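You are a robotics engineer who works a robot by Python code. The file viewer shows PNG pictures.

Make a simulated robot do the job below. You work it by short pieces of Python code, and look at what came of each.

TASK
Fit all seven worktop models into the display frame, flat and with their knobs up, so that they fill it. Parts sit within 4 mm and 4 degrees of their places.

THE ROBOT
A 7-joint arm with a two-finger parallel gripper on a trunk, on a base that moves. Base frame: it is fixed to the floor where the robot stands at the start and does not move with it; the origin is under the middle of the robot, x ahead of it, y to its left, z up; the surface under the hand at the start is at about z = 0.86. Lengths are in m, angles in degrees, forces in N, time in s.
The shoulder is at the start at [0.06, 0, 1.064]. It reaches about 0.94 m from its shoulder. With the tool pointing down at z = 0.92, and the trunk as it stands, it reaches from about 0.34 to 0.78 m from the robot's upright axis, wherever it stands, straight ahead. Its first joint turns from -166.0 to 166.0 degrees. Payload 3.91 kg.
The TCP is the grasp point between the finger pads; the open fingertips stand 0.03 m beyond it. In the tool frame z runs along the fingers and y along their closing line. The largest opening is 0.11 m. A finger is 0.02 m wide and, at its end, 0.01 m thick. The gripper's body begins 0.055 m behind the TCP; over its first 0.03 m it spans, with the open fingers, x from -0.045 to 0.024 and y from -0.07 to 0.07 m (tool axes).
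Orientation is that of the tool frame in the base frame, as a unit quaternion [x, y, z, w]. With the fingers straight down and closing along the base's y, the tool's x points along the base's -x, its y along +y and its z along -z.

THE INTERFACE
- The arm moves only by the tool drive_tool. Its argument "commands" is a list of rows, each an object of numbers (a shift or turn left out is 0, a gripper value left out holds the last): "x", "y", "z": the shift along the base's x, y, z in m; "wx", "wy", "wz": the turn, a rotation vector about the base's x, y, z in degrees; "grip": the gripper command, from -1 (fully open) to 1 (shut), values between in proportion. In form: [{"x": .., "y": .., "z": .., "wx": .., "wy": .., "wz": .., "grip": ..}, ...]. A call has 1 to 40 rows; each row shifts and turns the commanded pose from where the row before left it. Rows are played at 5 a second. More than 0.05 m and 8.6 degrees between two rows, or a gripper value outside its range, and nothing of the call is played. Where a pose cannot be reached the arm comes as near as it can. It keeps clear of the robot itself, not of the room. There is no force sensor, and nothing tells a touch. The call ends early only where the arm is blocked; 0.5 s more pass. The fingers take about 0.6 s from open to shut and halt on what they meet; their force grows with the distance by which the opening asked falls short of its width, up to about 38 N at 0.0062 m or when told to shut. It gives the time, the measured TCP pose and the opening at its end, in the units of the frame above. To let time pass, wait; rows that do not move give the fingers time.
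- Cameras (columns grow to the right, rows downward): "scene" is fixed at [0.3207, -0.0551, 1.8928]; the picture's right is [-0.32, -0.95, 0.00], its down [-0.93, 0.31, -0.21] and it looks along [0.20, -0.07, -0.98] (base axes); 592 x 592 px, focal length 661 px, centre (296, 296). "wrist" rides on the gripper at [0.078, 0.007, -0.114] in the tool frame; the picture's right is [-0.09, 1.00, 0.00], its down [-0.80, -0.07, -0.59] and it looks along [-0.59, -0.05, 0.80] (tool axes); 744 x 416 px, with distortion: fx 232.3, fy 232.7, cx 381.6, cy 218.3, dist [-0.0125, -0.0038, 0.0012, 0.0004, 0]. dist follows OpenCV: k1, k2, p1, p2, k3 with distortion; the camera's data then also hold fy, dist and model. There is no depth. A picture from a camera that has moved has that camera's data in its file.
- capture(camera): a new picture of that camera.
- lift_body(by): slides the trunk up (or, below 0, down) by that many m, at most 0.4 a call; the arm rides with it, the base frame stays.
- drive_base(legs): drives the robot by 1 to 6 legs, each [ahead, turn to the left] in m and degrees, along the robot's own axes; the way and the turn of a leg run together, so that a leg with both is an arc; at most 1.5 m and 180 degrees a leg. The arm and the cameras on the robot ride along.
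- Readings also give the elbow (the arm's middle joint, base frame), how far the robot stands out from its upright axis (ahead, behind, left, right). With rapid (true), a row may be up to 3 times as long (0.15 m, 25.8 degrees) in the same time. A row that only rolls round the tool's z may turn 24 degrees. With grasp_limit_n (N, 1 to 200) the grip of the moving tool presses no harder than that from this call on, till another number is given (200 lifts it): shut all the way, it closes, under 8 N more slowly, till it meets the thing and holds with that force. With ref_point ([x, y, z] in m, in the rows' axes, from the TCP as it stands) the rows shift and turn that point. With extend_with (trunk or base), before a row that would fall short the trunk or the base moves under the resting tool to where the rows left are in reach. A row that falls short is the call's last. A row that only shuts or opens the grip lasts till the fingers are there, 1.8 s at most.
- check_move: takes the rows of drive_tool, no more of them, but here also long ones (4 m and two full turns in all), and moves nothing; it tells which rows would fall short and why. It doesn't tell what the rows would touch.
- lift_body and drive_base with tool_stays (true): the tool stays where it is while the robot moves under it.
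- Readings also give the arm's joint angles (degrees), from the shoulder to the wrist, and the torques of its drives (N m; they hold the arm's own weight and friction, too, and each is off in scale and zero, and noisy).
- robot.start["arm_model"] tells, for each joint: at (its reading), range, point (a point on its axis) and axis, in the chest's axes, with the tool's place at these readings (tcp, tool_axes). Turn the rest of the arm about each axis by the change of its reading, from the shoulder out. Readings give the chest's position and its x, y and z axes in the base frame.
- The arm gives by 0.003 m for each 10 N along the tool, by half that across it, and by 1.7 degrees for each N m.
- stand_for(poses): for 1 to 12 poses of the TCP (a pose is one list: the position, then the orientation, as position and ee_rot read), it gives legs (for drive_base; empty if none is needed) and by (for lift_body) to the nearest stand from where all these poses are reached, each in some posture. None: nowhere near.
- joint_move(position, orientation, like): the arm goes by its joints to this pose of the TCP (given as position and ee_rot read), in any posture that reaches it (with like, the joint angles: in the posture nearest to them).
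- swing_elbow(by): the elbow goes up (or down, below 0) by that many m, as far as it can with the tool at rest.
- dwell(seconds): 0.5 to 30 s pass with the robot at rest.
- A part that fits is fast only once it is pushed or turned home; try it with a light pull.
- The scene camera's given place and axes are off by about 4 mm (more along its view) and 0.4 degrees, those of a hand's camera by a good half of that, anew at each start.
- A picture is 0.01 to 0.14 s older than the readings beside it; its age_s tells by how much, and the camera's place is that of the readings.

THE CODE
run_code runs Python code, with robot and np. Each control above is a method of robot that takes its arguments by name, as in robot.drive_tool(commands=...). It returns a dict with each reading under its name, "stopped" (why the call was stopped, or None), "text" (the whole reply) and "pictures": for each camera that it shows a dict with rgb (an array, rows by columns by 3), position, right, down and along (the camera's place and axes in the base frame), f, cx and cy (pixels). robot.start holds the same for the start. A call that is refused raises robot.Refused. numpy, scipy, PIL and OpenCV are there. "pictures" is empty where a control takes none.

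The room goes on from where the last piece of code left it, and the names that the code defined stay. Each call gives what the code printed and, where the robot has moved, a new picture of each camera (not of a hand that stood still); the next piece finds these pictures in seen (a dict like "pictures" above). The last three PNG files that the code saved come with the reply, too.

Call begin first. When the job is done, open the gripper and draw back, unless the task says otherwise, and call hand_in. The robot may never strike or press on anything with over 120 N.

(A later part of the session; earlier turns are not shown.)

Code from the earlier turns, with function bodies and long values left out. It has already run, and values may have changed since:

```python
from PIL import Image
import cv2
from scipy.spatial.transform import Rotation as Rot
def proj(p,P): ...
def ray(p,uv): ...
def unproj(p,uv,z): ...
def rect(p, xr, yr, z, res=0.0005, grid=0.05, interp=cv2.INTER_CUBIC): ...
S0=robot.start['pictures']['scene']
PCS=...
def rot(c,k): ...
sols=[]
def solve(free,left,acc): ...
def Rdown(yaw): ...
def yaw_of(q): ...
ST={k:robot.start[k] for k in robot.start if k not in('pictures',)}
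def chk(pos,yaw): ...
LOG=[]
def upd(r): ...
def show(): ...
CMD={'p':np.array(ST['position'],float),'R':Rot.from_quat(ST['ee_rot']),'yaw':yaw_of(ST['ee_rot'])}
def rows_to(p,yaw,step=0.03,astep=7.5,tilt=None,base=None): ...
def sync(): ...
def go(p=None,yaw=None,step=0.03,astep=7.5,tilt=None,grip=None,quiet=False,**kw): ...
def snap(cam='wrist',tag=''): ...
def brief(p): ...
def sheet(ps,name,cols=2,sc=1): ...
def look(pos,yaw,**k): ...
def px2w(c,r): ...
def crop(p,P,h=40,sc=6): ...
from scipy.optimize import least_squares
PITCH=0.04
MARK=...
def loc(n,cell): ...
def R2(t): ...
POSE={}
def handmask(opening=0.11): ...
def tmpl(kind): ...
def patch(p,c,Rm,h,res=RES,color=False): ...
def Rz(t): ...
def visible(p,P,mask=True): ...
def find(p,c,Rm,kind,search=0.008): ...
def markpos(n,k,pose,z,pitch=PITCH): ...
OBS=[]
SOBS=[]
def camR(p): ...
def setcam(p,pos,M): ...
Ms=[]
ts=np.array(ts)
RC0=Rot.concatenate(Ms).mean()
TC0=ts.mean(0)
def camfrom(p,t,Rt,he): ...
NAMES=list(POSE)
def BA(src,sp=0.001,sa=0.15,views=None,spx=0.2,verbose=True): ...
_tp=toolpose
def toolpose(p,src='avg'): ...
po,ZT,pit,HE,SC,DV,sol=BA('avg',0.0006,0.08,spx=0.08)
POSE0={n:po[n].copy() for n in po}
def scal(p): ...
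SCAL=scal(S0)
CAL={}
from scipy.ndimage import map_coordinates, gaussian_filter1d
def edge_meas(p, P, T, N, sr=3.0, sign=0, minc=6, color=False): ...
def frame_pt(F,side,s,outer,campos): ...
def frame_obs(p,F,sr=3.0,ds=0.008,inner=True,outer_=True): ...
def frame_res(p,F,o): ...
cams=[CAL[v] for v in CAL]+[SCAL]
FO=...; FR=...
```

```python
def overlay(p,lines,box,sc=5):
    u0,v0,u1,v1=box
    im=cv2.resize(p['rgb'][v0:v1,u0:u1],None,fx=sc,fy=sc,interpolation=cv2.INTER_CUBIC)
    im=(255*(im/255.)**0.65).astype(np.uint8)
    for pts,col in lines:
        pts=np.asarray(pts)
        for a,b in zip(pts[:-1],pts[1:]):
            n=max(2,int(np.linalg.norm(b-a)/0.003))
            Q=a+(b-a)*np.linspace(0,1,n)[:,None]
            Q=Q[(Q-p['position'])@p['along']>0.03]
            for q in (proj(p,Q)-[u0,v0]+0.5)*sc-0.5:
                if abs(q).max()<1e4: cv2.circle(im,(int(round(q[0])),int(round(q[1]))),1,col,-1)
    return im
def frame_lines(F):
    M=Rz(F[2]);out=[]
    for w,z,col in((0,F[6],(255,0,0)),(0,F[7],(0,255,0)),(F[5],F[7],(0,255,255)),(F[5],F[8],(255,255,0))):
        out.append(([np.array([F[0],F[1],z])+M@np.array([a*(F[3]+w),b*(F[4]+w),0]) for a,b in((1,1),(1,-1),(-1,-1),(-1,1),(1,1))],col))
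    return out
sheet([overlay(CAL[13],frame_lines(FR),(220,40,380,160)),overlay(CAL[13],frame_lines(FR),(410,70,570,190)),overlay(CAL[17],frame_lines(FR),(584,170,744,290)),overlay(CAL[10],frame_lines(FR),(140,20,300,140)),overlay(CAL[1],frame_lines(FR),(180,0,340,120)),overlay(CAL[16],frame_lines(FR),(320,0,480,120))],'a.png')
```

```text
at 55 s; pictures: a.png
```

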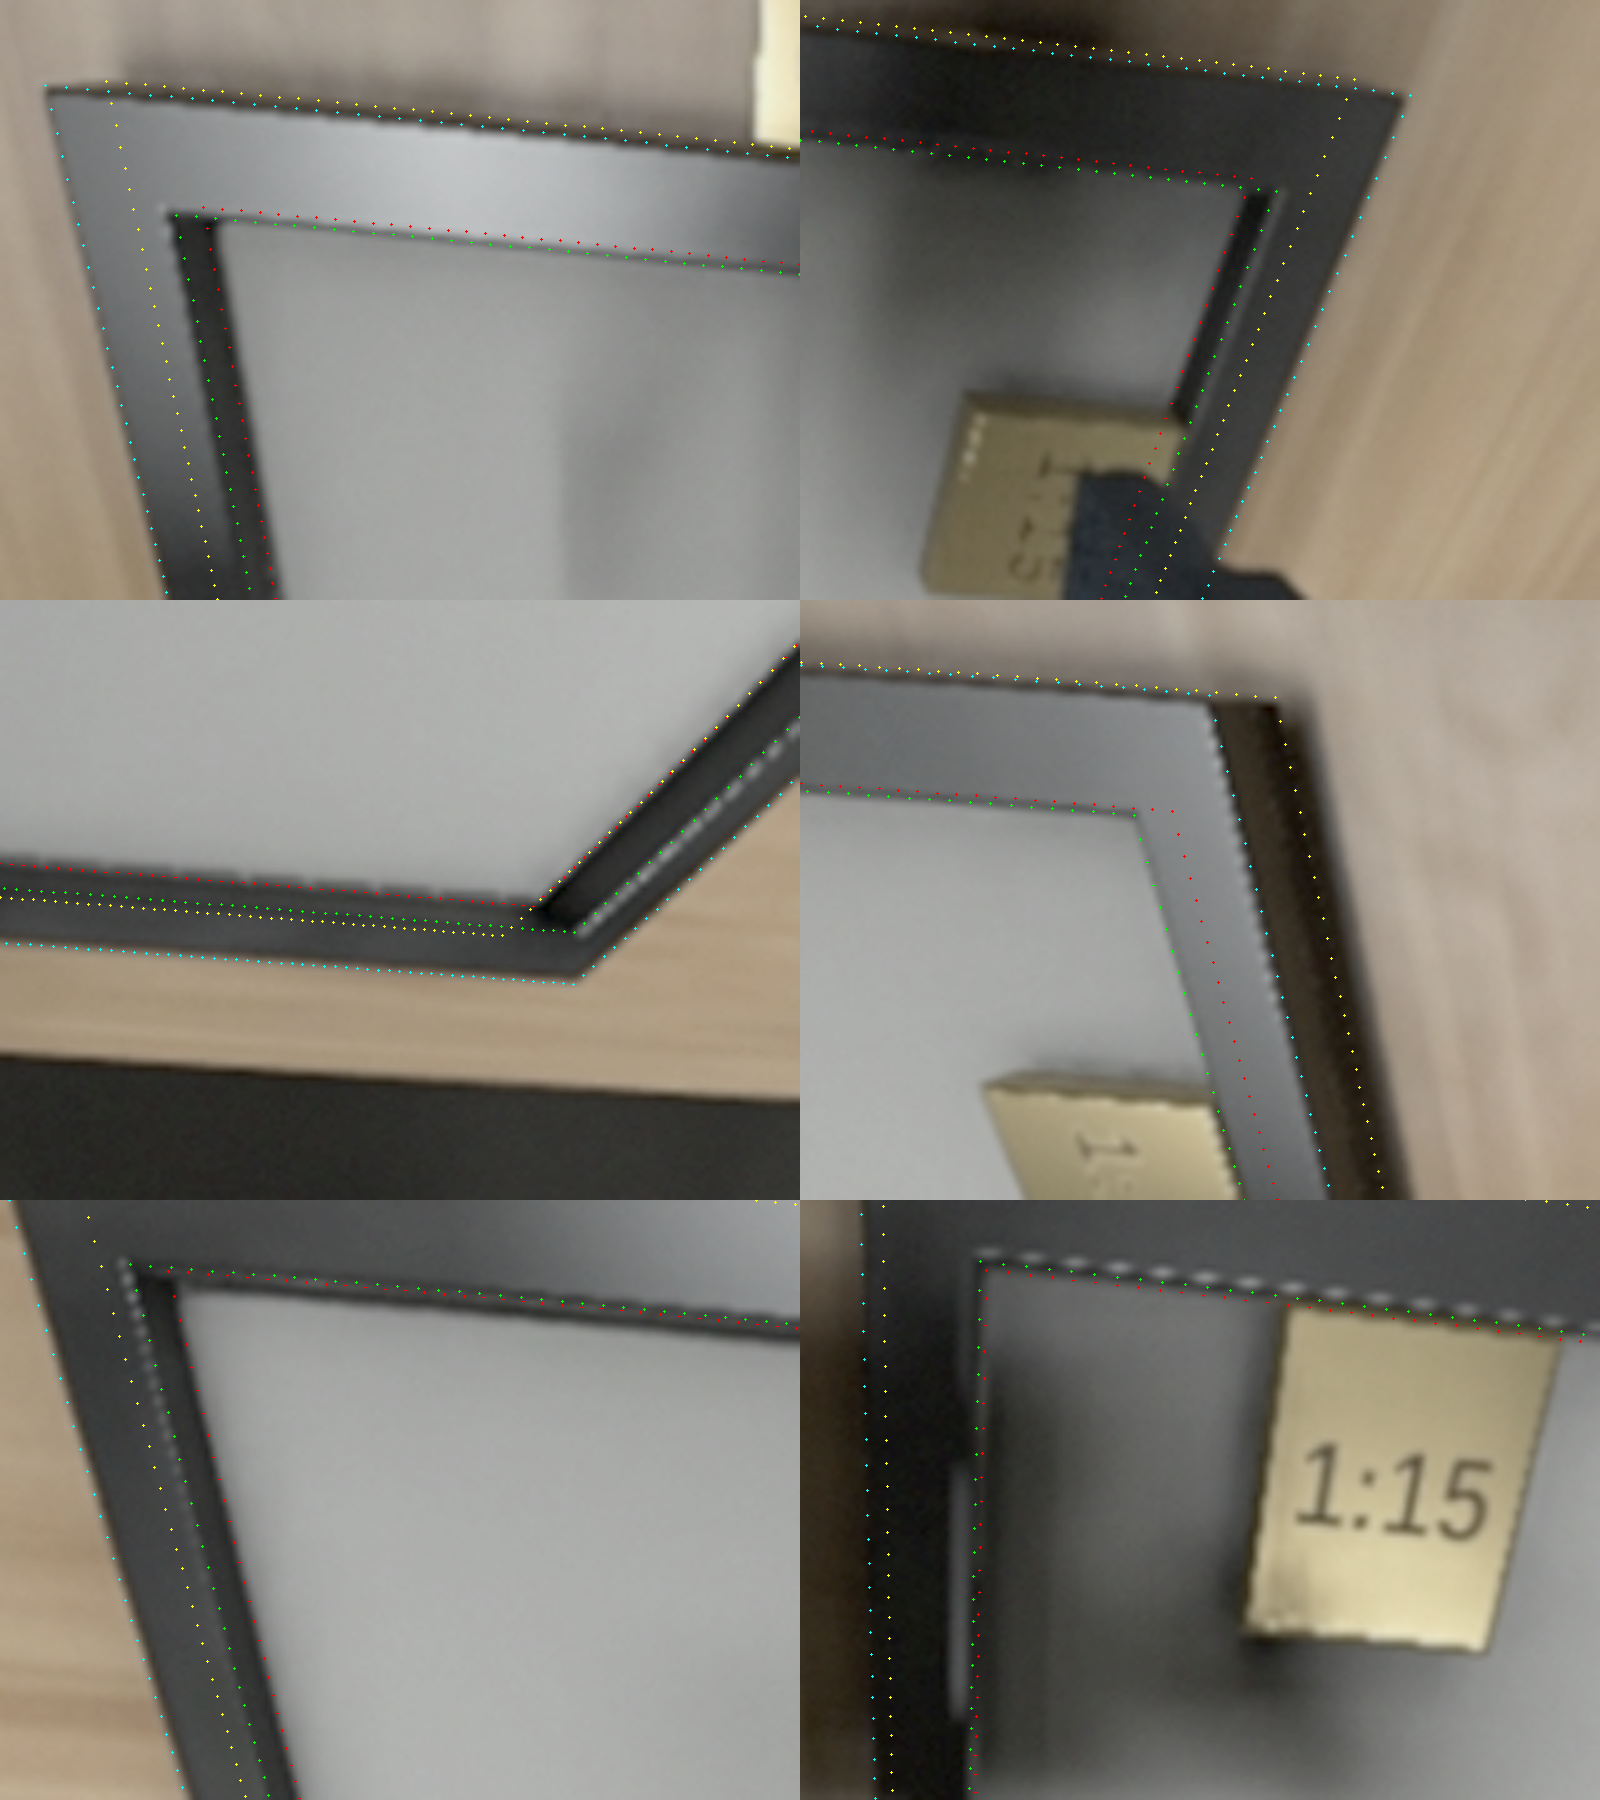

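```python
def good(p,F,a):
    P,T,N=frame_pt(F,a[0],a[1],a[2],p['position'])
    if a[2]: return P[2]==F[7] and (p['position']-P)@N<-0.01
    if a[0]==0: return P[2]==F[7] and (p['position']-P)@N>0.08
    return True
for it,sr in enumerate((2.5,1.75)):
    FO=[[a for a in frame_obs(c,FR,sr) if good(c,FR,a)] for c in cams]
    s=least_squares(lambda F:np.concatenate([frame_res(c,np.r_[F,0.86],o) for c,o in zip(cams,FO)]),FR[:8],x_scale='jac',loss='soft_l1',f_scale=0.2)
    FR=np.r_[s.x,0.86]; print(FR.round(5),len(s.fun),np.median(abs(s.fun)))
for i,(c,o) in enumerate(zip(cams,FO)):
    r=frame_res(c,FR,o)
    if len(o): print(i,len(o),[ '%.2f'%np.median([x for x,a in zip(r,o) if a[0]==sd and a[2]==ou]) if any(a[0]==sd and a[2]==ou for a in o) else '-' for ou in(0,1) for sd in range(4)])
# part outlines
def part_edges(n):
    cs=set(PCS[n][0]); E=[]
    for c in cs:
        for d in((1,0),(-1,0),(0,1),(0,-1)):
            if (c[0]+d[0],c[1]+d[1]) not in cs:
                N=-np.array(d,float); E.append((loc(n,c)*PITCH+N*PITCH/2,N))
    return E
for n in NAMES:
    po_=POSE0[n]; M=Rz(po_[2]); A=[];B=[]
    for c in cams[:-1]:
        for m,N in part_edges(n):
            N3=M@np.r_[N,0]; T3=M@np.array([-N[1],N[0],0])
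            for s_ in(-0.01,0,0.01):
                P=np.array([po_[0],po_[1],ZT])+M@np.r_[m,0]+T3*s_-N3*0.001
                if (c['position']-P)@N3>-0.005 or np.linalg.norm(c['position']-P)>0.28: continue
                e=edge_meas(c,P,T3,N3,2.0)
                if e:
                    Q=unproj(c,e[0],ZT)[0]; A.append([1,*N]); B.append((Q-P)@N3-0.001)
    A=np.array(A);B=np.array(B)
    s=least_squares(lambda x:(A@x-B)*1000,np.zeros(3),loss='soft_l1',f_scale=0.15)
    print(n,len(B),'grow,dx,dy mm',(s.x*1000).round(2),np.median(abs(s.fun)).round(2))
```

```text
[ 0.41264 -0.26139 -9.80075  0.10068  0.14064  0.01563  0.86881  0.87868
  0.86   ] 1287 0.15281732268829826
[ 0.41264 -0.26139 -9.8021   0.10068  0.14063  0.01564  0.86881  0.87868
  0.86   ] 1286 0.15202423218884845
0 115 ['-', '-0.12', '0.08', '-0.17', '-', '0.14', '0.14', '-0.12']
1 104 ['-', '-0.12', '0.12', '-0.11', '0.30', '0.16', '0.22', '-0.12']
2 105 ['-', '-0.08', '0.23', '-0.05', '-', '0.09', '-0.20', '-0.39']
3 76 ['-', '-0.08', '0.34', '-0.08', '-', '0.09', '-', '-']
4 65 ['-', '-0.09', '-', '0.16', '-', '-0.07', '-', '-']
9 34 ['-', '-0.15', '-0.40', '-', '-', '-', '-0.44', '-']
10 64 ['-', '-0.26', '-0.07', '0.65', '0.03', '-', '-0.02', '-']
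11 6 ['-', '-', '-', '0.24', '-0.19', '-', '-', '-']
12 1 ['-', '-', '-', '0.15', '-', '-', '-', '-']
13 49 ['-', '0.23', '-', '0.64', '-0.51', '0.29', '-', '-']
14 92 ['-', '0.09', '-0.00', '-', '0.02', '0.25', '0.17', '-']
15 78 ['-', '-0.01', '0.04', '-0.01', '-', '-', '0.06', '0.02']
16 99 ['-', '-1.26', '-0.04', '-0.12', '-', '-', '-0.40', '-0.21']
17 48 ['-', '-', '0.30', '-0.03', '0.36', '-', '-0.26', '-']
18 61 ['-', '-0.33', '0.26', '-0.02', '0.07', '-', '-0.24', '-']
19 47 ['-', '0.05', '-', '-0.17', '-', '0.13', '-', '-']
21 44 ['-', '1.03', '-', '0.29', '-', '-', '-', '-0.69']
22 70 ['-', '0.09', '-', '-', '-0.35', '0.32', '-', '-']
23 128 ['-', '-0.02', '-0.33', '0.22', '-', '-0.04', '-0.37', '-']
green 53 grow,dx,dy mm [-0.83 -0.29  0.08] 0.23
dark 55 grow,dx,dy mm [-1.17 -0.21  0.26] 0.08
white 35 grow,dx,dy mm [-0.66 -0.    0.29] 0.14
orange 10 grow,dx,dy mm [-1.    0.03 -0.11] 0.14
blue 106 grow,dx,dy mm [-0.96 -0.1   0.  ] 0.17
red 123 grow,dx,dy mm [-0.95  0.08  0.28] 0.22
brown 56 grow,dx,dy mm [-0.66 -0.2  -0.39] 0.21
at 55 s; pictures: none, as the robot has not moved
```

```python
def circ(c,r,n=40): return [np.array(c)+r*np.array([np.cos(t),np.sin(t),0]) for t in np.linspace(0,2*np.pi,n)]
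def knob_lines(n,h=0.022,hc=0.006,r=0.0085,rs=0.0065):
    x,y,_=POSE0[n]
    return [(circ([x,y,ZT],rs),(255,0,0)),(circ([x,y,ZT+h-hc],r),(0,0,255)),(circ([x,y,ZT+h],r),(0,255,0))]
def ov(p,P,lines,h=30,sc=8):
    u,v=np.round(proj(p,P)).astype(int); u=min(max(u,h),p['rgb'].shape[1]-h); v=min(max(v,h),p['rgb'].shape[0]-h)
    return overlay(p,lines,(u-h,v-h,u+h,v+h),sc)
sheet([ov(CAL[v],[*POSE0[n][:2],0.883],knob_lines(n)) for v,n in((7,'white'),(6,'orange'),(22,'white'),(13,'green'),(3,'red'),(10,'green'),(2,'brown'),(12,'blue'),(14,'dark'))],'a.png',3)
c=CAL[3]; t,Rt=toolpose(LOG[3]); t=t+DV[3][:3]; Rt=Rot.from_rotvec(DV[3][3:],degrees=True)*Rt
def fl(sg): return [([t+Rt.apply(q) for q in([0.01,sg*0.055,-0.02],[0.01,sg*0.055,0.03],[-0.01,sg*0.055,0.03],[-0.01,sg*0.055,-0.02])],(255,0,0)),([t+Rt.apply(q) for q in([0.01,sg*0.055,0.03],[0.01,sg*0.065,0.03])],(255,255,0))]
sheet([overlay(c,fl(-1),(220,160,340,260),6),overlay(c,fl(1),(440,150,560,250),6)],'b.png')
```

```text
at 55 s; pictures: a.png, b.png
```

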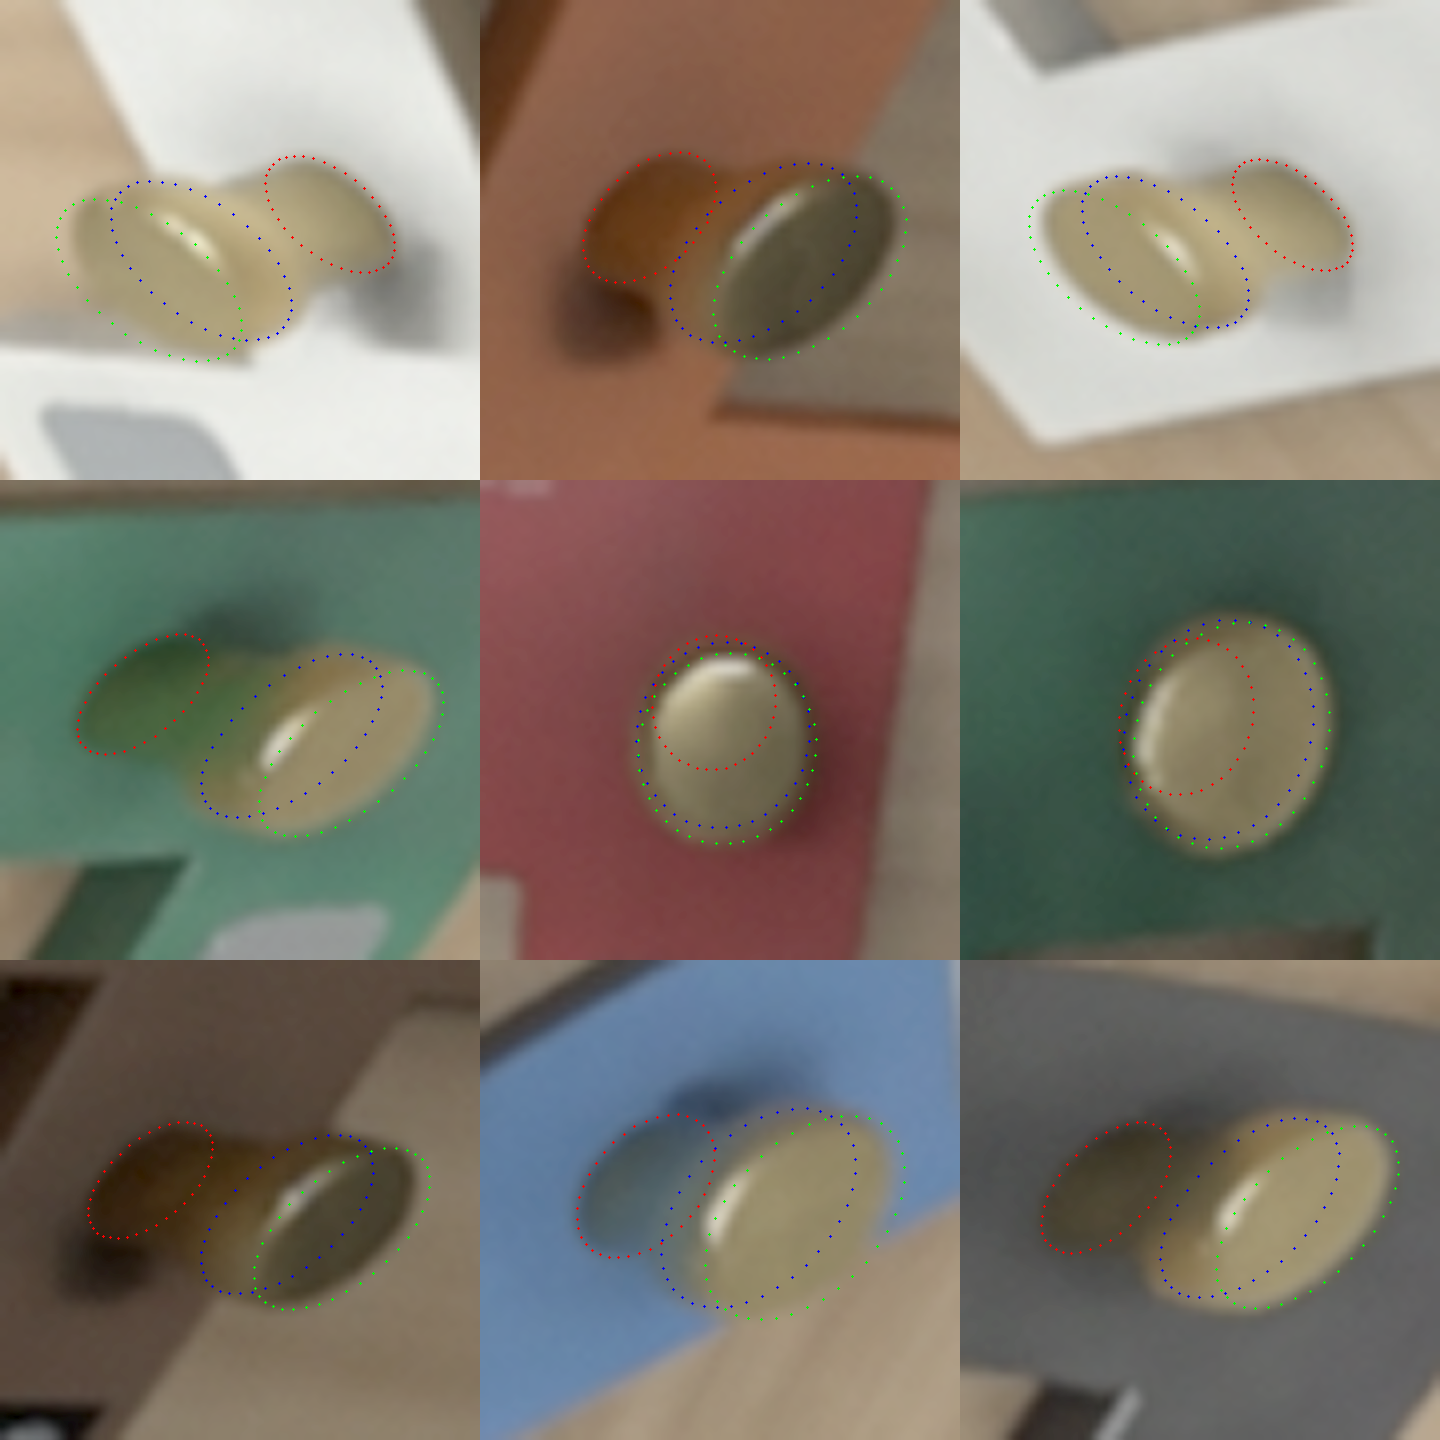

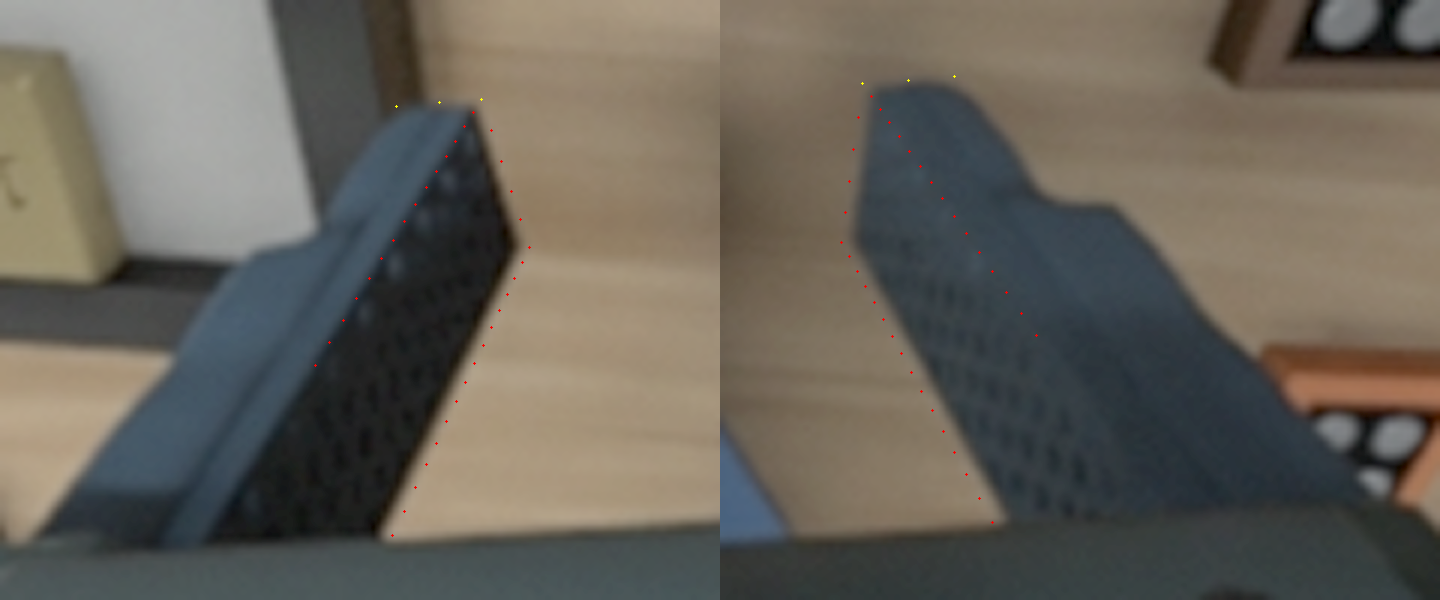

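```python
ZF=0.8688; TH=0.012
SOL=sols[0]
def target(n):
    s,k,(r,c)=SOL[n]
    return np.array([*(FR[:2]+R2(FR[2])@np.array([-(r-2),-(c-3)])*PITCH),FR[2]+90*k])
for n in NAMES: print(n,target(n).round(4))
WORLD={n:np.r_[POSE0[n],ZT] for n in NAMES}
go([*POSE0['red'][:2],0.97],POSE0['red'][2]+90,grip=0.2,quiet=True)
p=look([*POSE0['red'][:2],0.935],POSE0['red'][2]+90); show()
```

```text
green [  0.4194  -0.222  170.1979]
dark [  0.3922  -0.3796 170.1979]
white [ 0.3474 -0.1689 80.1979]
orange [ 4.725000e-01 -1.500000e-01  1.701979e+02]
blue [ 0.3664 -0.294  -9.8021]
red [  0.4384  -0.347  170.1979]
brown [  0.4521  -0.2682 170.1979]
cmd [ 0.4455 -0.0021  0.935 ] 81.6 tcp [ 0.4485 -0.0021  0.9349] cam [ 0.4297 -0.0774  1.0488] J [-18.3, 20.6, -21.3, 126.8, 12.8, 34.6, -93.7]
pos [0.4485, -0.0021, 0.9349] yaw 81.40 q [-0.652, 0.758, -0.001, -0.001] open 0.0444 J [-18.3, 20.6, -21.3, 126.8, 12.8, 34.6, -93.7] elbow [0.2269, 0.0379, 1.4046] chest [0.0001, 0.0008, 1.0646] stop None
at 58 s; pictures: scene, wrist
```

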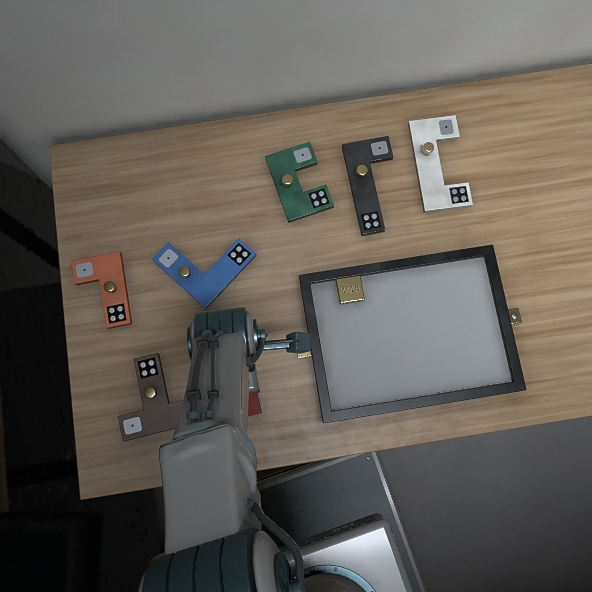

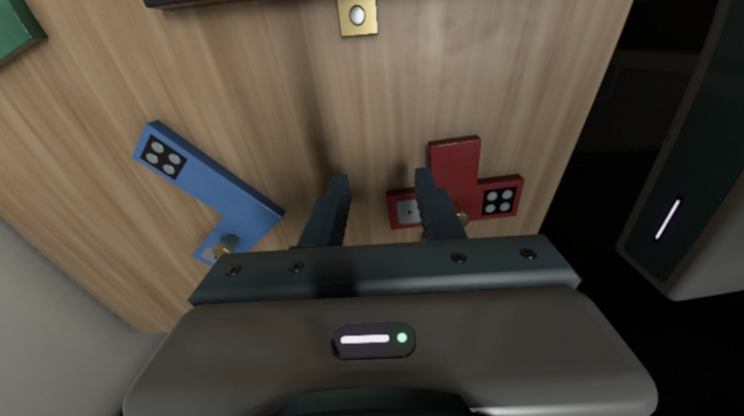

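```python
print(unproj(p,[[408,212],[499,201]],ZT))
go([0.4455,-0.002,1.0],quiet=True)
p1=look([0.40,0.03,0.97],81.6)
go([0.40,0.03,1.02],quiet=True)
go([0.30,-0.36,1.05],30,quiet=True); robot.dwell(seconds=0.5)
s=snap('scene'); show()
sheet([rect(SCAL,(0.25,0.8),(-0.5,0.25),ZT,0.001),rect(scal(s),(0.25,0.8),(-0.5,0.25),ZT,0.001)],'a.png')
Image.fromarray(p1['rgb']).save('b.png')
```

```text
[[0.43486525 0.04789335 0.87206454]
 [0.35328517 0.05518745 0.87206454]]
cmd [0.4  0.03 0.97] 81.6 tcp [0.4032 0.0295 0.9704] cam [ 0.3843 -0.046   1.0826] J [-26.3, 10.7, -23.2, 133.0, 6.7, 37.5, -83.7]
pos [0.3035, -0.3609, 1.0476] yaw 30.13 q [-0.26, 0.966, 0.001, 0.0] open 0.0444 J [14.2, 19.9, -50.1, 111.3, 18.1, 57.1, -102.8] elbow [0.2001, -0.0631, 1.4114] chest [0.0003, -0.0007, 1.0635] stop None
at 66 s; pictures: scene, wrist, a.png, b.png
```

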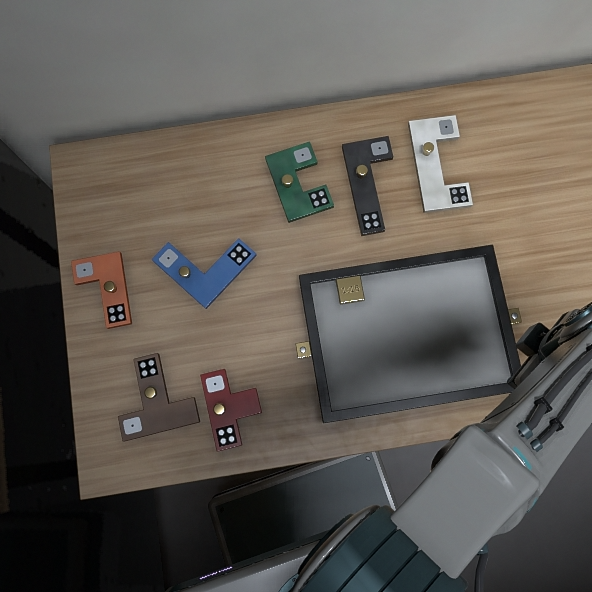

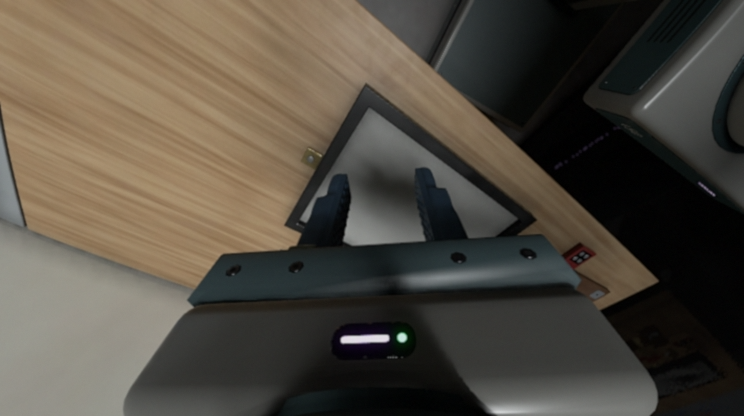

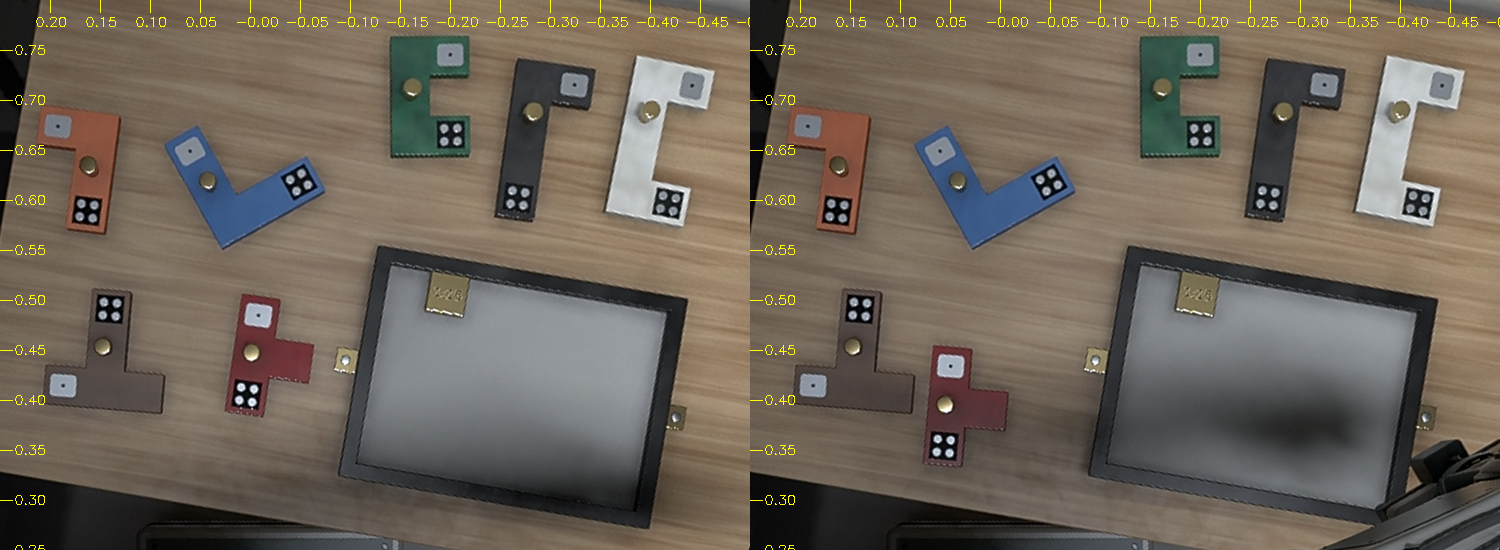

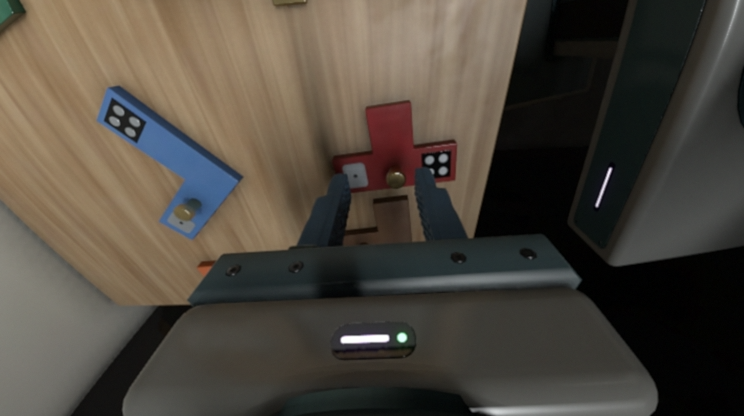

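```python
def pose_from_marks(n,Ps):
    a,b=loc(n,MARK[n][0])*PITCH,loc(n,MARK[n][1])*PITCH
    d=Ps[1][:2]-Ps[0][:2]; t=np.degrees(np.arctan2(d[1],d[0])-np.arctan2(*(b-a)[::-1])); t=(t+180)%360-180
    return np.array([*((Ps[0][:2]+Ps[1][:2])/2-R2(t)@(a+b)/2),t]),np.linalg.norm(d)-np.linalg.norm(b-a)
def wrap(a): return (a+180)%360-180
def meas_piece(c,n,w,search=0.005):
    fs=[find(c,markpos(n,k,w[:3],w[3]),Rz(w[2]),k,search) for k in(0,1)]
    if any(f is None or f[1]<0.75 for f in fs): return None
    po_,e=pose_from_marks(n,[unproj(c,f[0],w[3])[0] for f in fs]); po_[2]=w[2]+wrap(po_[2]-w[2])
    return po_,e
def scene_check(s):
    c=scal(s); out={}
    for n,w in WORLD.items():
        m=meas_piece(c,n,w)
        if m is None: print(n,'not found');continue
        out[n]=m[0]; print(n,m[0].round(4),'diff mm/deg',((m[0]-w[:3])*[1000,1000,1]).round(2),'len err %.2f'%(m[1]*1000))
    return out
WORLD['red']=np.array([0.394,0.053,-5,ZT])
o=scene_check(s); WORLD['red'][:3]=o['red']

def handmask(opening):
    m=np.ones((416,744),np.uint8)
    cv2.fillPoly(m,[np.array([[110,416],[180,290],[212,248],[292,243],[482,232],[552,230],[578,250],[586,285],[665,390],[665,416]])],0)
    c=camfrom(LOG[0],np.zeros(3),Rot.identity(),HE)
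    for sg in(-1,1):
        for (z0,z1,th) in((0.010,0.0295,0.011),(-0.05,0.012,0.0185)):
            pts=np.array([[x,sg*(opening/2+y),z] for x in(-0.0105,0.0105) for y in(-0.0005,th) for z in(z0,z1)])
            cv2.fillConvexPoly(m,cv2.convexHull(np.round(proj(c,pts)).astype(np.int32)),0)
    return cv2.erode(m,np.ones((3,3),np.uint8),borderValue=1)
def cells3d(n,T,R,z0,z1,g=0.0):
    for cell in PCS[n][0]:
        m=loc(n,cell)*PITCH
        yield np.array([T+R@np.array([m[0]+a*(0.02+g),m[1]+b*(0.02+g),z]) for a in(-1,1) for b in(-1,1) for z in(z0,z1)])
def mask_piece(m,c,n,T,R,body=True,g=0.001):
    L=list(cells3d(n,T,R,-TH,0,g)) if body else []
    L.append(np.array([T+R@q for z in(0,0.022) for q in circ([0,0,z],0.0095,10)]))
    for pts in L:
        d=pts-c['position']; z=d@c['along']
        if (z<0.02).any() or (((d@c['right'])**2+(d@c['down'])**2)/z**2).max()>4.5: continue
        cv2.fillConvexPoly(m,cv2.convexHull(np.round(proj(c,pts)).astype(np.int32)),0)
def localize(p,held=None,skip=(),verbose=True):
    # held: (name, t, R) in the tool frame
    t0,R0=toolpose(p); x=np.zeros(6)
    def tool(x): return t0+x[:3],Rot.from_rotvec(x[3:],degrees=True)*R0
    hm=handmask(p['opening'])
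    for it,(se,sr) in enumerate(((0.004,3.0),(0.002,1.75))):
        t,R=tool(x); c=camfrom(p,t,R,HE); m=hm.copy()
        if held: mask_piece(m,c,held[0],t+R.apply(held[1]),R.as_matrix()@held[2],g=0.002)
        for n,w in WORLD.items(): mask_piece(m,c,n,np.array([w[0],w[1],w[3]]),Rz(w[2]),body=False)
        c['mask']=m; pts=[];uvs=[];tags=[]
        for n,w in WORLD.items():
            if n in skip: continue
            for k in(0,1):
                P=markpos(n,k,w[:3],w[3]); f=find(c,P,Rz(w[2]),k,se)
                if f and f[1]>0.8: pts.append(P);uvs.append(f[0]);tags.append(n[:3]+str(k))
        m=m.copy()
        for n,w in WORLD.items(): mask_piece(m,c,n,np.array([w[0],w[1],w[3]]),Rz(w[2]),g=0.002)
        c['mask']=m
        fo=[a for a in frame_obs(c,FR,sr,0.005) if good(c,FR,a) and not(a[0]==1 and not a[2] and abs((c['position']-frame_pt(FR,1,a[1],0,c['position'])[0])@Rz(FR[2])[:,0])<0.02)]
        FP=np.array([frame_pt(FR,a[0],a[1],a[2],c['position'])[0] for a in fo]); FU=np.array([a[3] for a in fo]); FN=np.array([a[4] for a in fo])
        cnt={}
        for a in fo: cnt[a[0],a[2]]=cnt.get((a[0],a[2]),0)+1
        FS=np.array([0.15*np.sqrt(1+cnt[a[0],a[2]]/2) for a in fo])
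        def res(x):
            c=camfrom(p,*tool(x),HE); r=[x[:3]/0.0006,x[3:]/0.07]
            if pts: r.append(((proj(c,np.array(pts))-np.array(uvs))/0.12).ravel())
            if fo: r.append(((proj(c,FP)-FU)*FN).sum(1)/FS)
            return np.concatenate(r)
        s=least_squares(res,x,x_scale=[1e-3]*3+[0.1]*3,loss='soft_l1',f_scale=1.5); x=s.x
    sd=np.sqrt(np.diag(np.linalg.inv(s.jac.T@s.jac)))
    if verbose:
        r=s.fun[6:]; pr=r[:2*len(pts)].reshape(-1,2)*0.12; er=r[2*len(pts):]*FS if fo else []
        print('  loc dx',(x*([1000]*3+[1]*3)).round(2),'sd',(sd*([1000]*3+[1]*3)).round(2)[[0,1,2,5]],'pts',{a:round(float(np.linalg.norm(b)),2) for a,b in zip(tags,pr)},'edges',{k:(v,round(float(np.median([e for e,a in zip(er,fo) if (a[0],a[2])==k])),2)) for k,v in cnt.items()})
    t,R=tool(x); c=camfrom(p,t,R,HE); c['mask']=hm
    return t,R,c
t,R,c=localize(p1); print(t, meas_piece(c,'red',WORLD['red']))
Image.fromarray((p1['rgb']*(0.5+0.5*c['mask'][...,None])).astype(np.uint8)).resize((1488,832)).save('a.png')
```

```text
green [ 0.7054 -0.1601  0.3545] diff mm/deg [-0.07  0.07  0.01] len err 0.15
dark [ 0.6816 -0.2788 -8.167 ] diff mm/deg [-0.07 -0.08 -0.01] len err 0.15
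white [  0.6835  -0.3944 -11.5154] diff mm/deg [0.04 0.   0.05] len err 0.20
orange [ 0.6292  0.1582 -7.5836] diff mm/deg [ 0.03 -0.03 -0.04] len err 0.04
blue [ 0.6143  0.0409 29.0335] diff mm/deg [ 0.13  0.02 -0.07] len err 0.16
red [ 0.3943  0.0533 -5.0177] diff mm/deg [ 0.34  0.28 -0.02] len err 0.19
brown [ 0.4514  0.1441 -4.8586] diff mm/deg [ 0.05 -0.01  0.11] len err 0.12
  loc dx [ 0.03 -0.49  0.04 -0.01 -0.   -0.02] sd [0.48 0.29 0.45 0.07] pts {'blu1': 0.01} edges {}
[0.40246902 0.02905166 0.96952361] None
at 66 s; pictures: a.png
```

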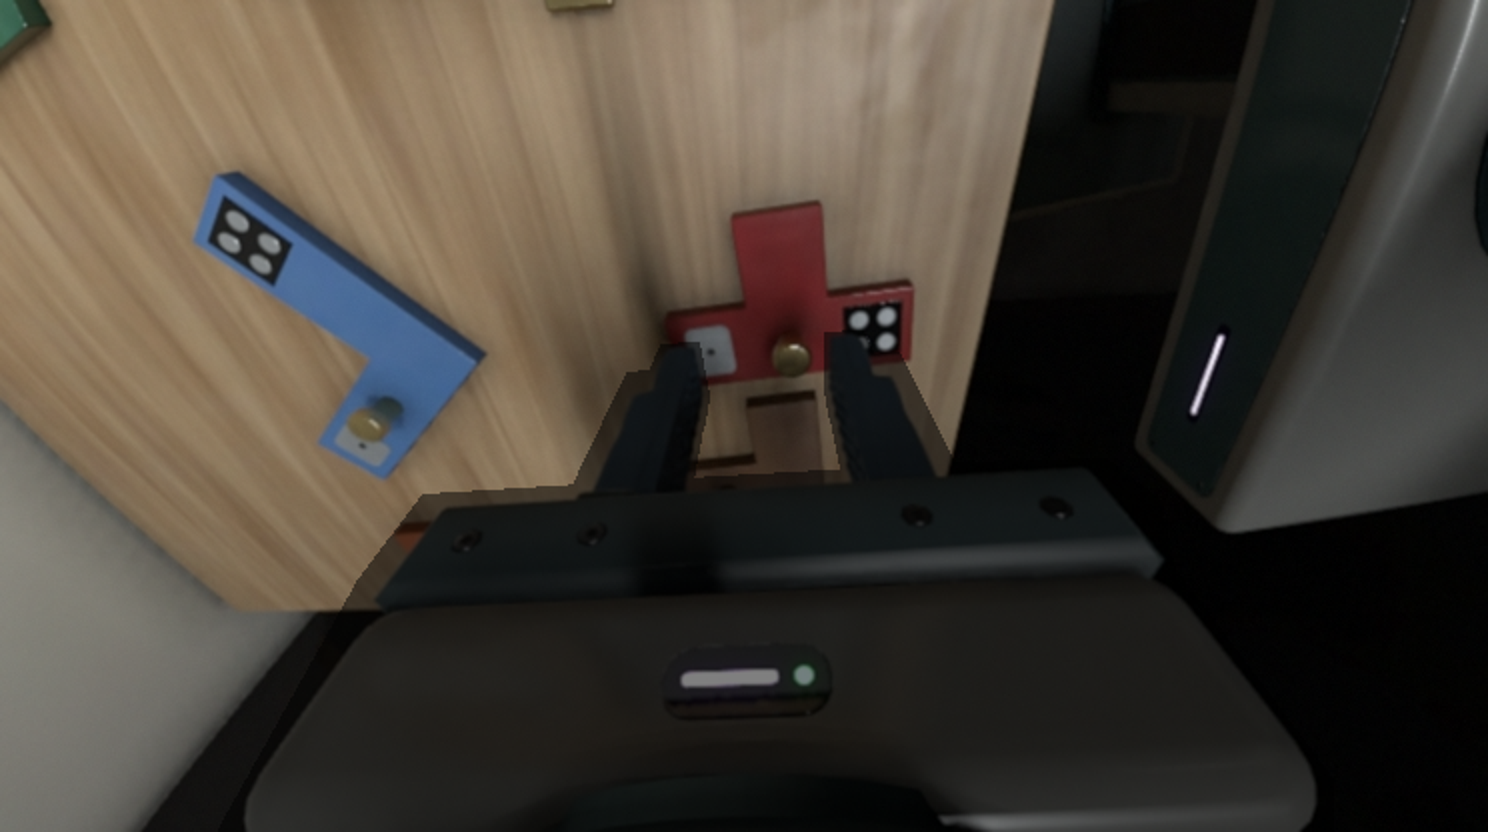

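```python
def settle_loc(held=None,skip=(),verbose=True,dw=0.5):
    upd(robot.dwell(seconds=dw)); p=snap(); t,R,c=localize(p,held,skip,verbose); p['loc']=(t,R)
    if verbose: print('  true',t.round(4),'true-cmd',((t-CMD['p'])*1000).round(1),'rot err',(R*CMD['R'].inv()).as_rotvec(degrees=True).round(2))
    return p,t,R,c
def hover(n,off,z=0.935,g=0.3):
    w=WORLD[n]; yaw=w[2]+off
    if CMD['p'][2]<0.975: go([*CMD['p'][:2],0.98],quiet=True)
    go([w[0],w[1],0.98],yaw,grip=g,quiet=True); go([w[0],w[1],z],quiet=True,step=0.015)
    p,t,R,c=settle_loc(); print('  part seen at',meas_piece(c,n,w)); show()
    return p,t,R,c
p,t,R,c=hover('red',90)
```

```text
loc dx [0. 0. 0. 0. 0. 0.] sd [0.6  0.6  0.6  0.07] pts {} edges {}
  true [0.395  0.0529 0.9345] true-cmd [ 0.6 -0.4 -0.5] rot err [0.2  0.07 0.08]
  part seen at None
pos [0.395, 0.0529, 0.9346] yaw 85.06 q [-0.676, 0.737, 0.002, 0.001] open 0.0384 J [-28.6, 15.5, -21.7, 135.3, 11.6, 30.8, -87.4] elbow [0.1876, 0.0532, 1.423] chest [0.0004, -0.0006, 1.0638] stop None
at 71 s; pictures: scene, wrist
```

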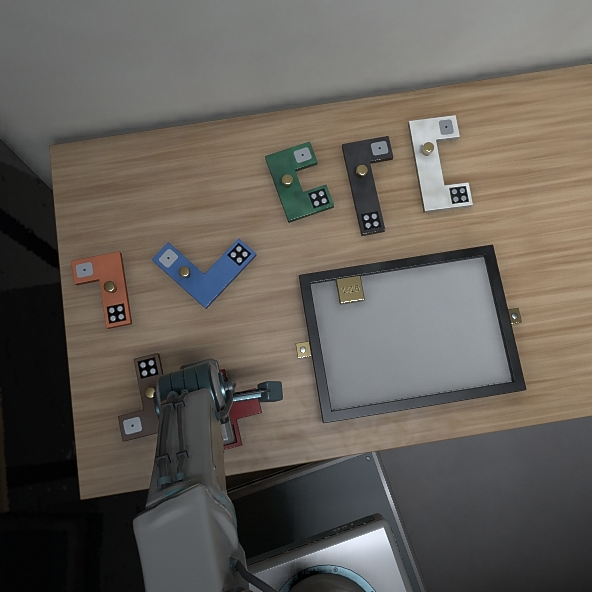

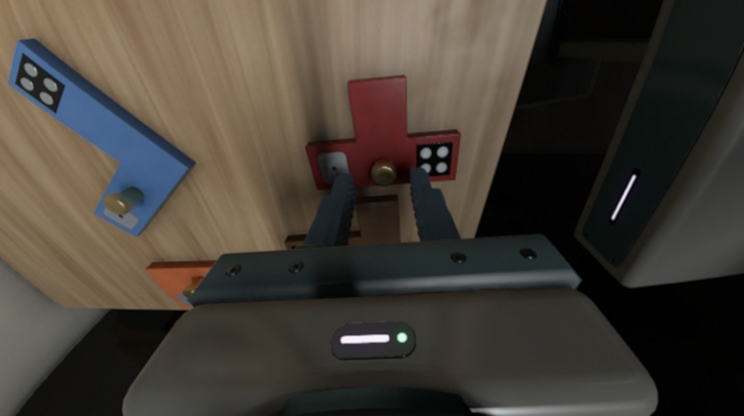

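```python
w=WORLD['red']
go([w[0],w[1],0.9065],step=0.008,quiet=True,grip=0.45)
p,t,R,c=settle_loc(); print(meas_piece(c,'red',w)); show()
Image.fromarray(ov(c,[w[0],w[1],0.88],[(circ([w[0],w[1],ZT+0.02],0.009),(0,255,0))],h=100,sc=5)).save('a.png')
```

```text
loc dx [0. 0. 0. 0. 0. 0.] sd [0.6  0.6  0.6  0.07] pts {} edges {}
  true [0.3975 0.0536 0.9057] true-cmd [ 3.2  0.3 -0.8] rot err [0.24 0.15 0.06]
None
pos [0.3974, 0.0543, 0.9059] yaw 85.06 q [-0.676, 0.737, 0.002, 0.001] open 0.0298 J [-26.0, 19.8, -19.0, 135.9, 14.9, 26.2, -90.5] elbow [0.2098, 0.06, 1.4098] chest [0.0005, -0.0006, 1.0638] stop None
at 72 s; pictures: scene, wrist, a.png
```

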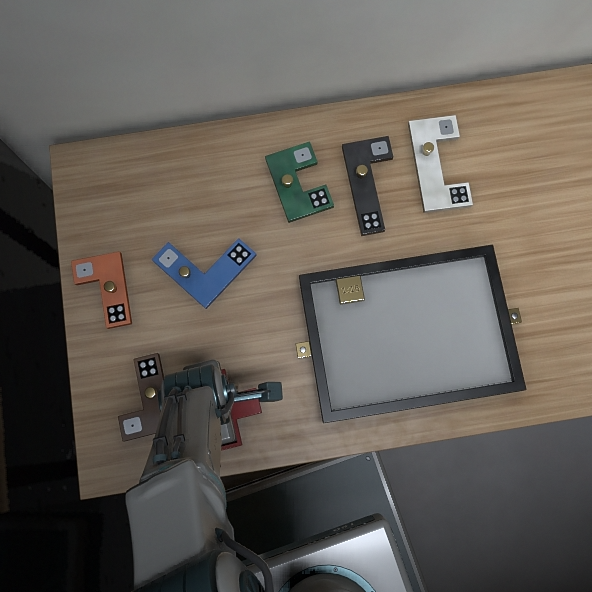

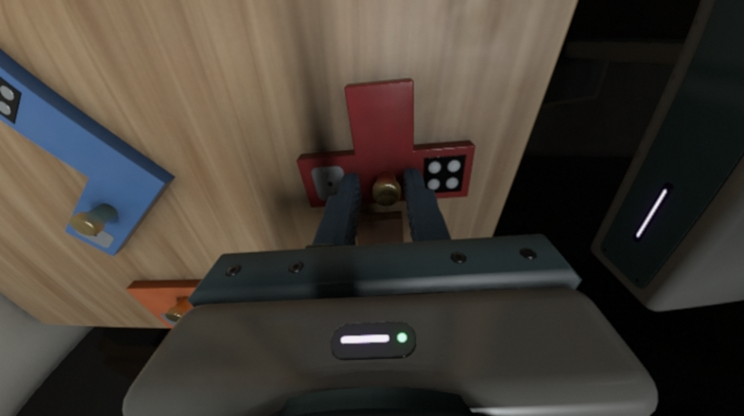

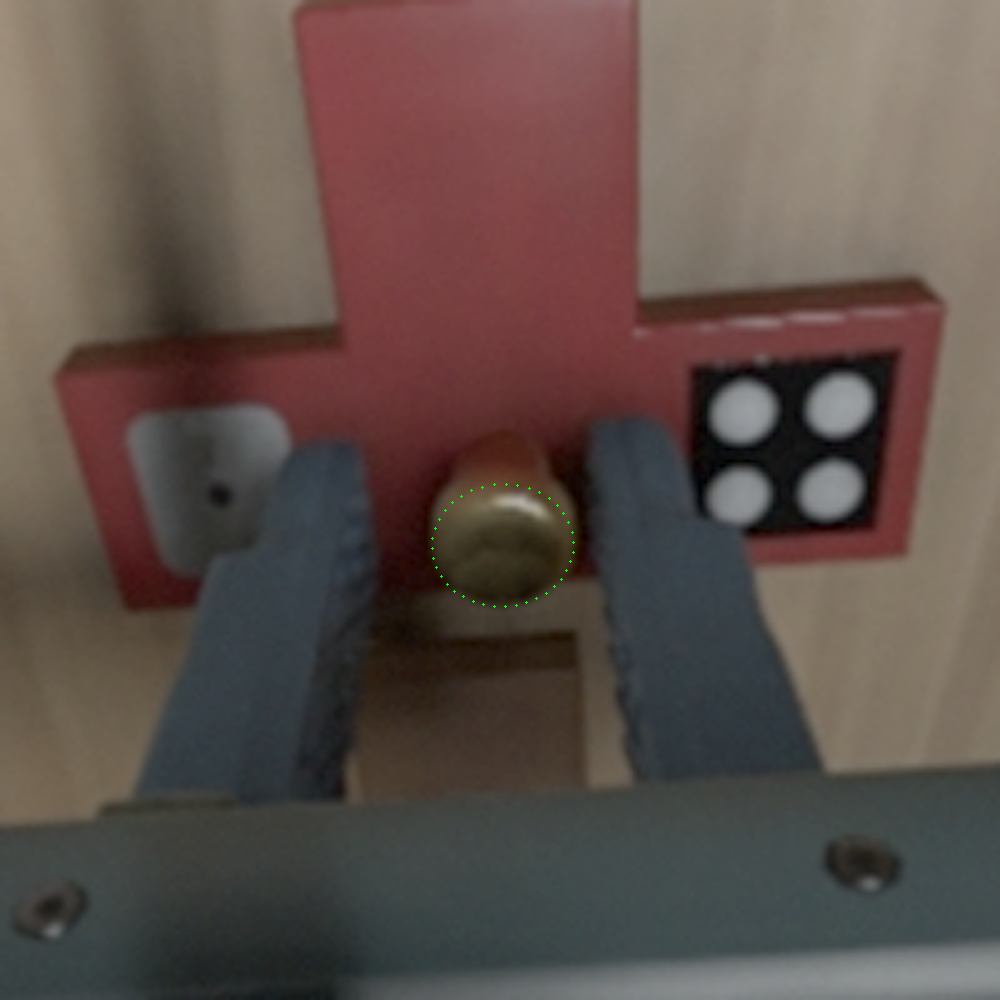

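```python
def rd(tag=''):
    p=snap(); t,R=toolpose(p); print(tag,'true-cmd',((t-CMD['p'])*1000).round(1),'true',t.round(4),'rot',(R*CMD['R'].inv()).as_rotvec(degrees=True).round(2),'J',ST['joint angles'],'t',ST['time_s']); return p
upd(robot.dwell(seconds=2)); rd('dwell')
upd(robot.drive_tool(commands=[dict(x=0)]*3)); rd('zeros')
upd(robot.drive_tool(commands=[dict(x=0)]*5)); rd('zeros')
```

```text
dwell true-cmd [ 3.3  0.3 -0.8] true [0.3976 0.0536 0.9057] rot [0.24 0.15 0.06] J [-26.0, 19.8, -19.0, 135.9, 14.9, 26.2, -90.5] t 74.4
zeros true-cmd [ 3.2  0.2 -0.8] true [0.3976 0.0535 0.9057] rot [0.24 0.15 0.06] J [-26.0, 19.8, -19.0, 135.9, 14.9, 26.2, -90.5] t 75.0
zeros true-cmd [ 3.2  0.3 -0.8] true [0.3976 0.0536 0.9057] rot [0.24 0.15 0.06] J [-26.0, 19.8, -19.0, 135.9, 14.9, 26.2, -90.5] t 76.1
at 76 s; pictures: scene, wrist
```

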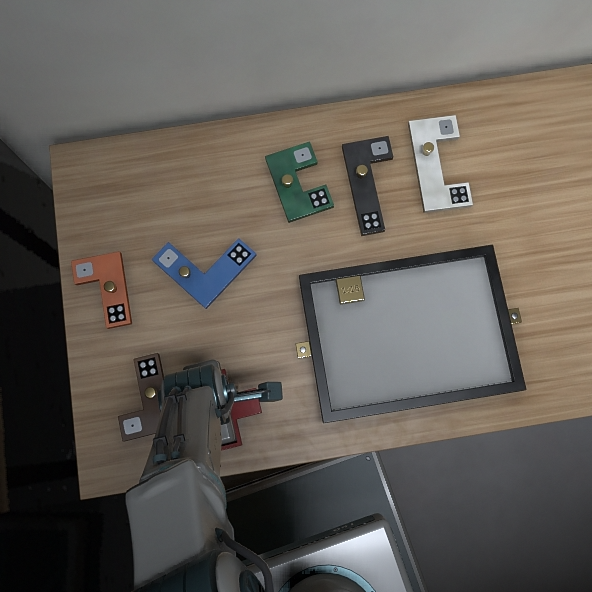

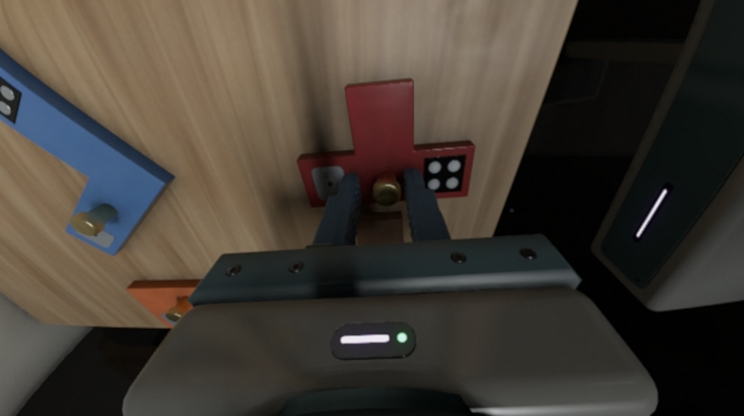

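```python
def knob_in_tool(n,z=None):
    p=snap(); t,R=toolpose(p); c=camfrom(p,t,R,HE); c['mask']=HMB
    w=WORLD[n]; fs=[find(c,markpos(n,k,w[:3],w[3]),Rz(w[2]),k,0.005) for k in(0,1)]
    d=[(R2(w[2])@f[2]*1000).round(2) for f in fs if f]
    tv=t[:2]-np.mean(d,0)/1000
    print('vis tcp',tv.round(4),'vis-cmd',((tv-CMD['p'][:2])*1000).round(1),'read-cmd',((t-CMD['p'])*1000).round(1),'marks',d,[round(f[1],2) for f in fs if f],'J',ST['joint angles'])
    return tv
HMB=np.ones((416,744),np.uint8); HMB[240:]=0
knob_in_tool('red')
go(CMD['p']+[-0.003,0,0],quiet=True); robot.dwell(seconds=0.5); knob_in_tool('red')
```

```text
vis tcp [0.3975 0.0535] vis-cmd [3.2 0.2] read-cmd [ 3.2  0.3 -0.8] marks [array([0.38, 0.18]), array([-0.3, -0. ])] [0.44, 0.97] J [-26.0, 19.8, -19.0, 135.9, 14.9, 26.2, -90.5]
vis tcp [0.3947 0.0535] vis-cmd [3.4 0.2] read-cmd [ 2.5 -0.1 -0.6] marks [array([-0.83, -0.34]), array([-0.99, -0.38])] [0.44, 0.95] J [-26.1, 19.5, -19.0, 136.4, 14.9, 25.9, -90.4]
at 77 s; pictures: scene, wrist
```

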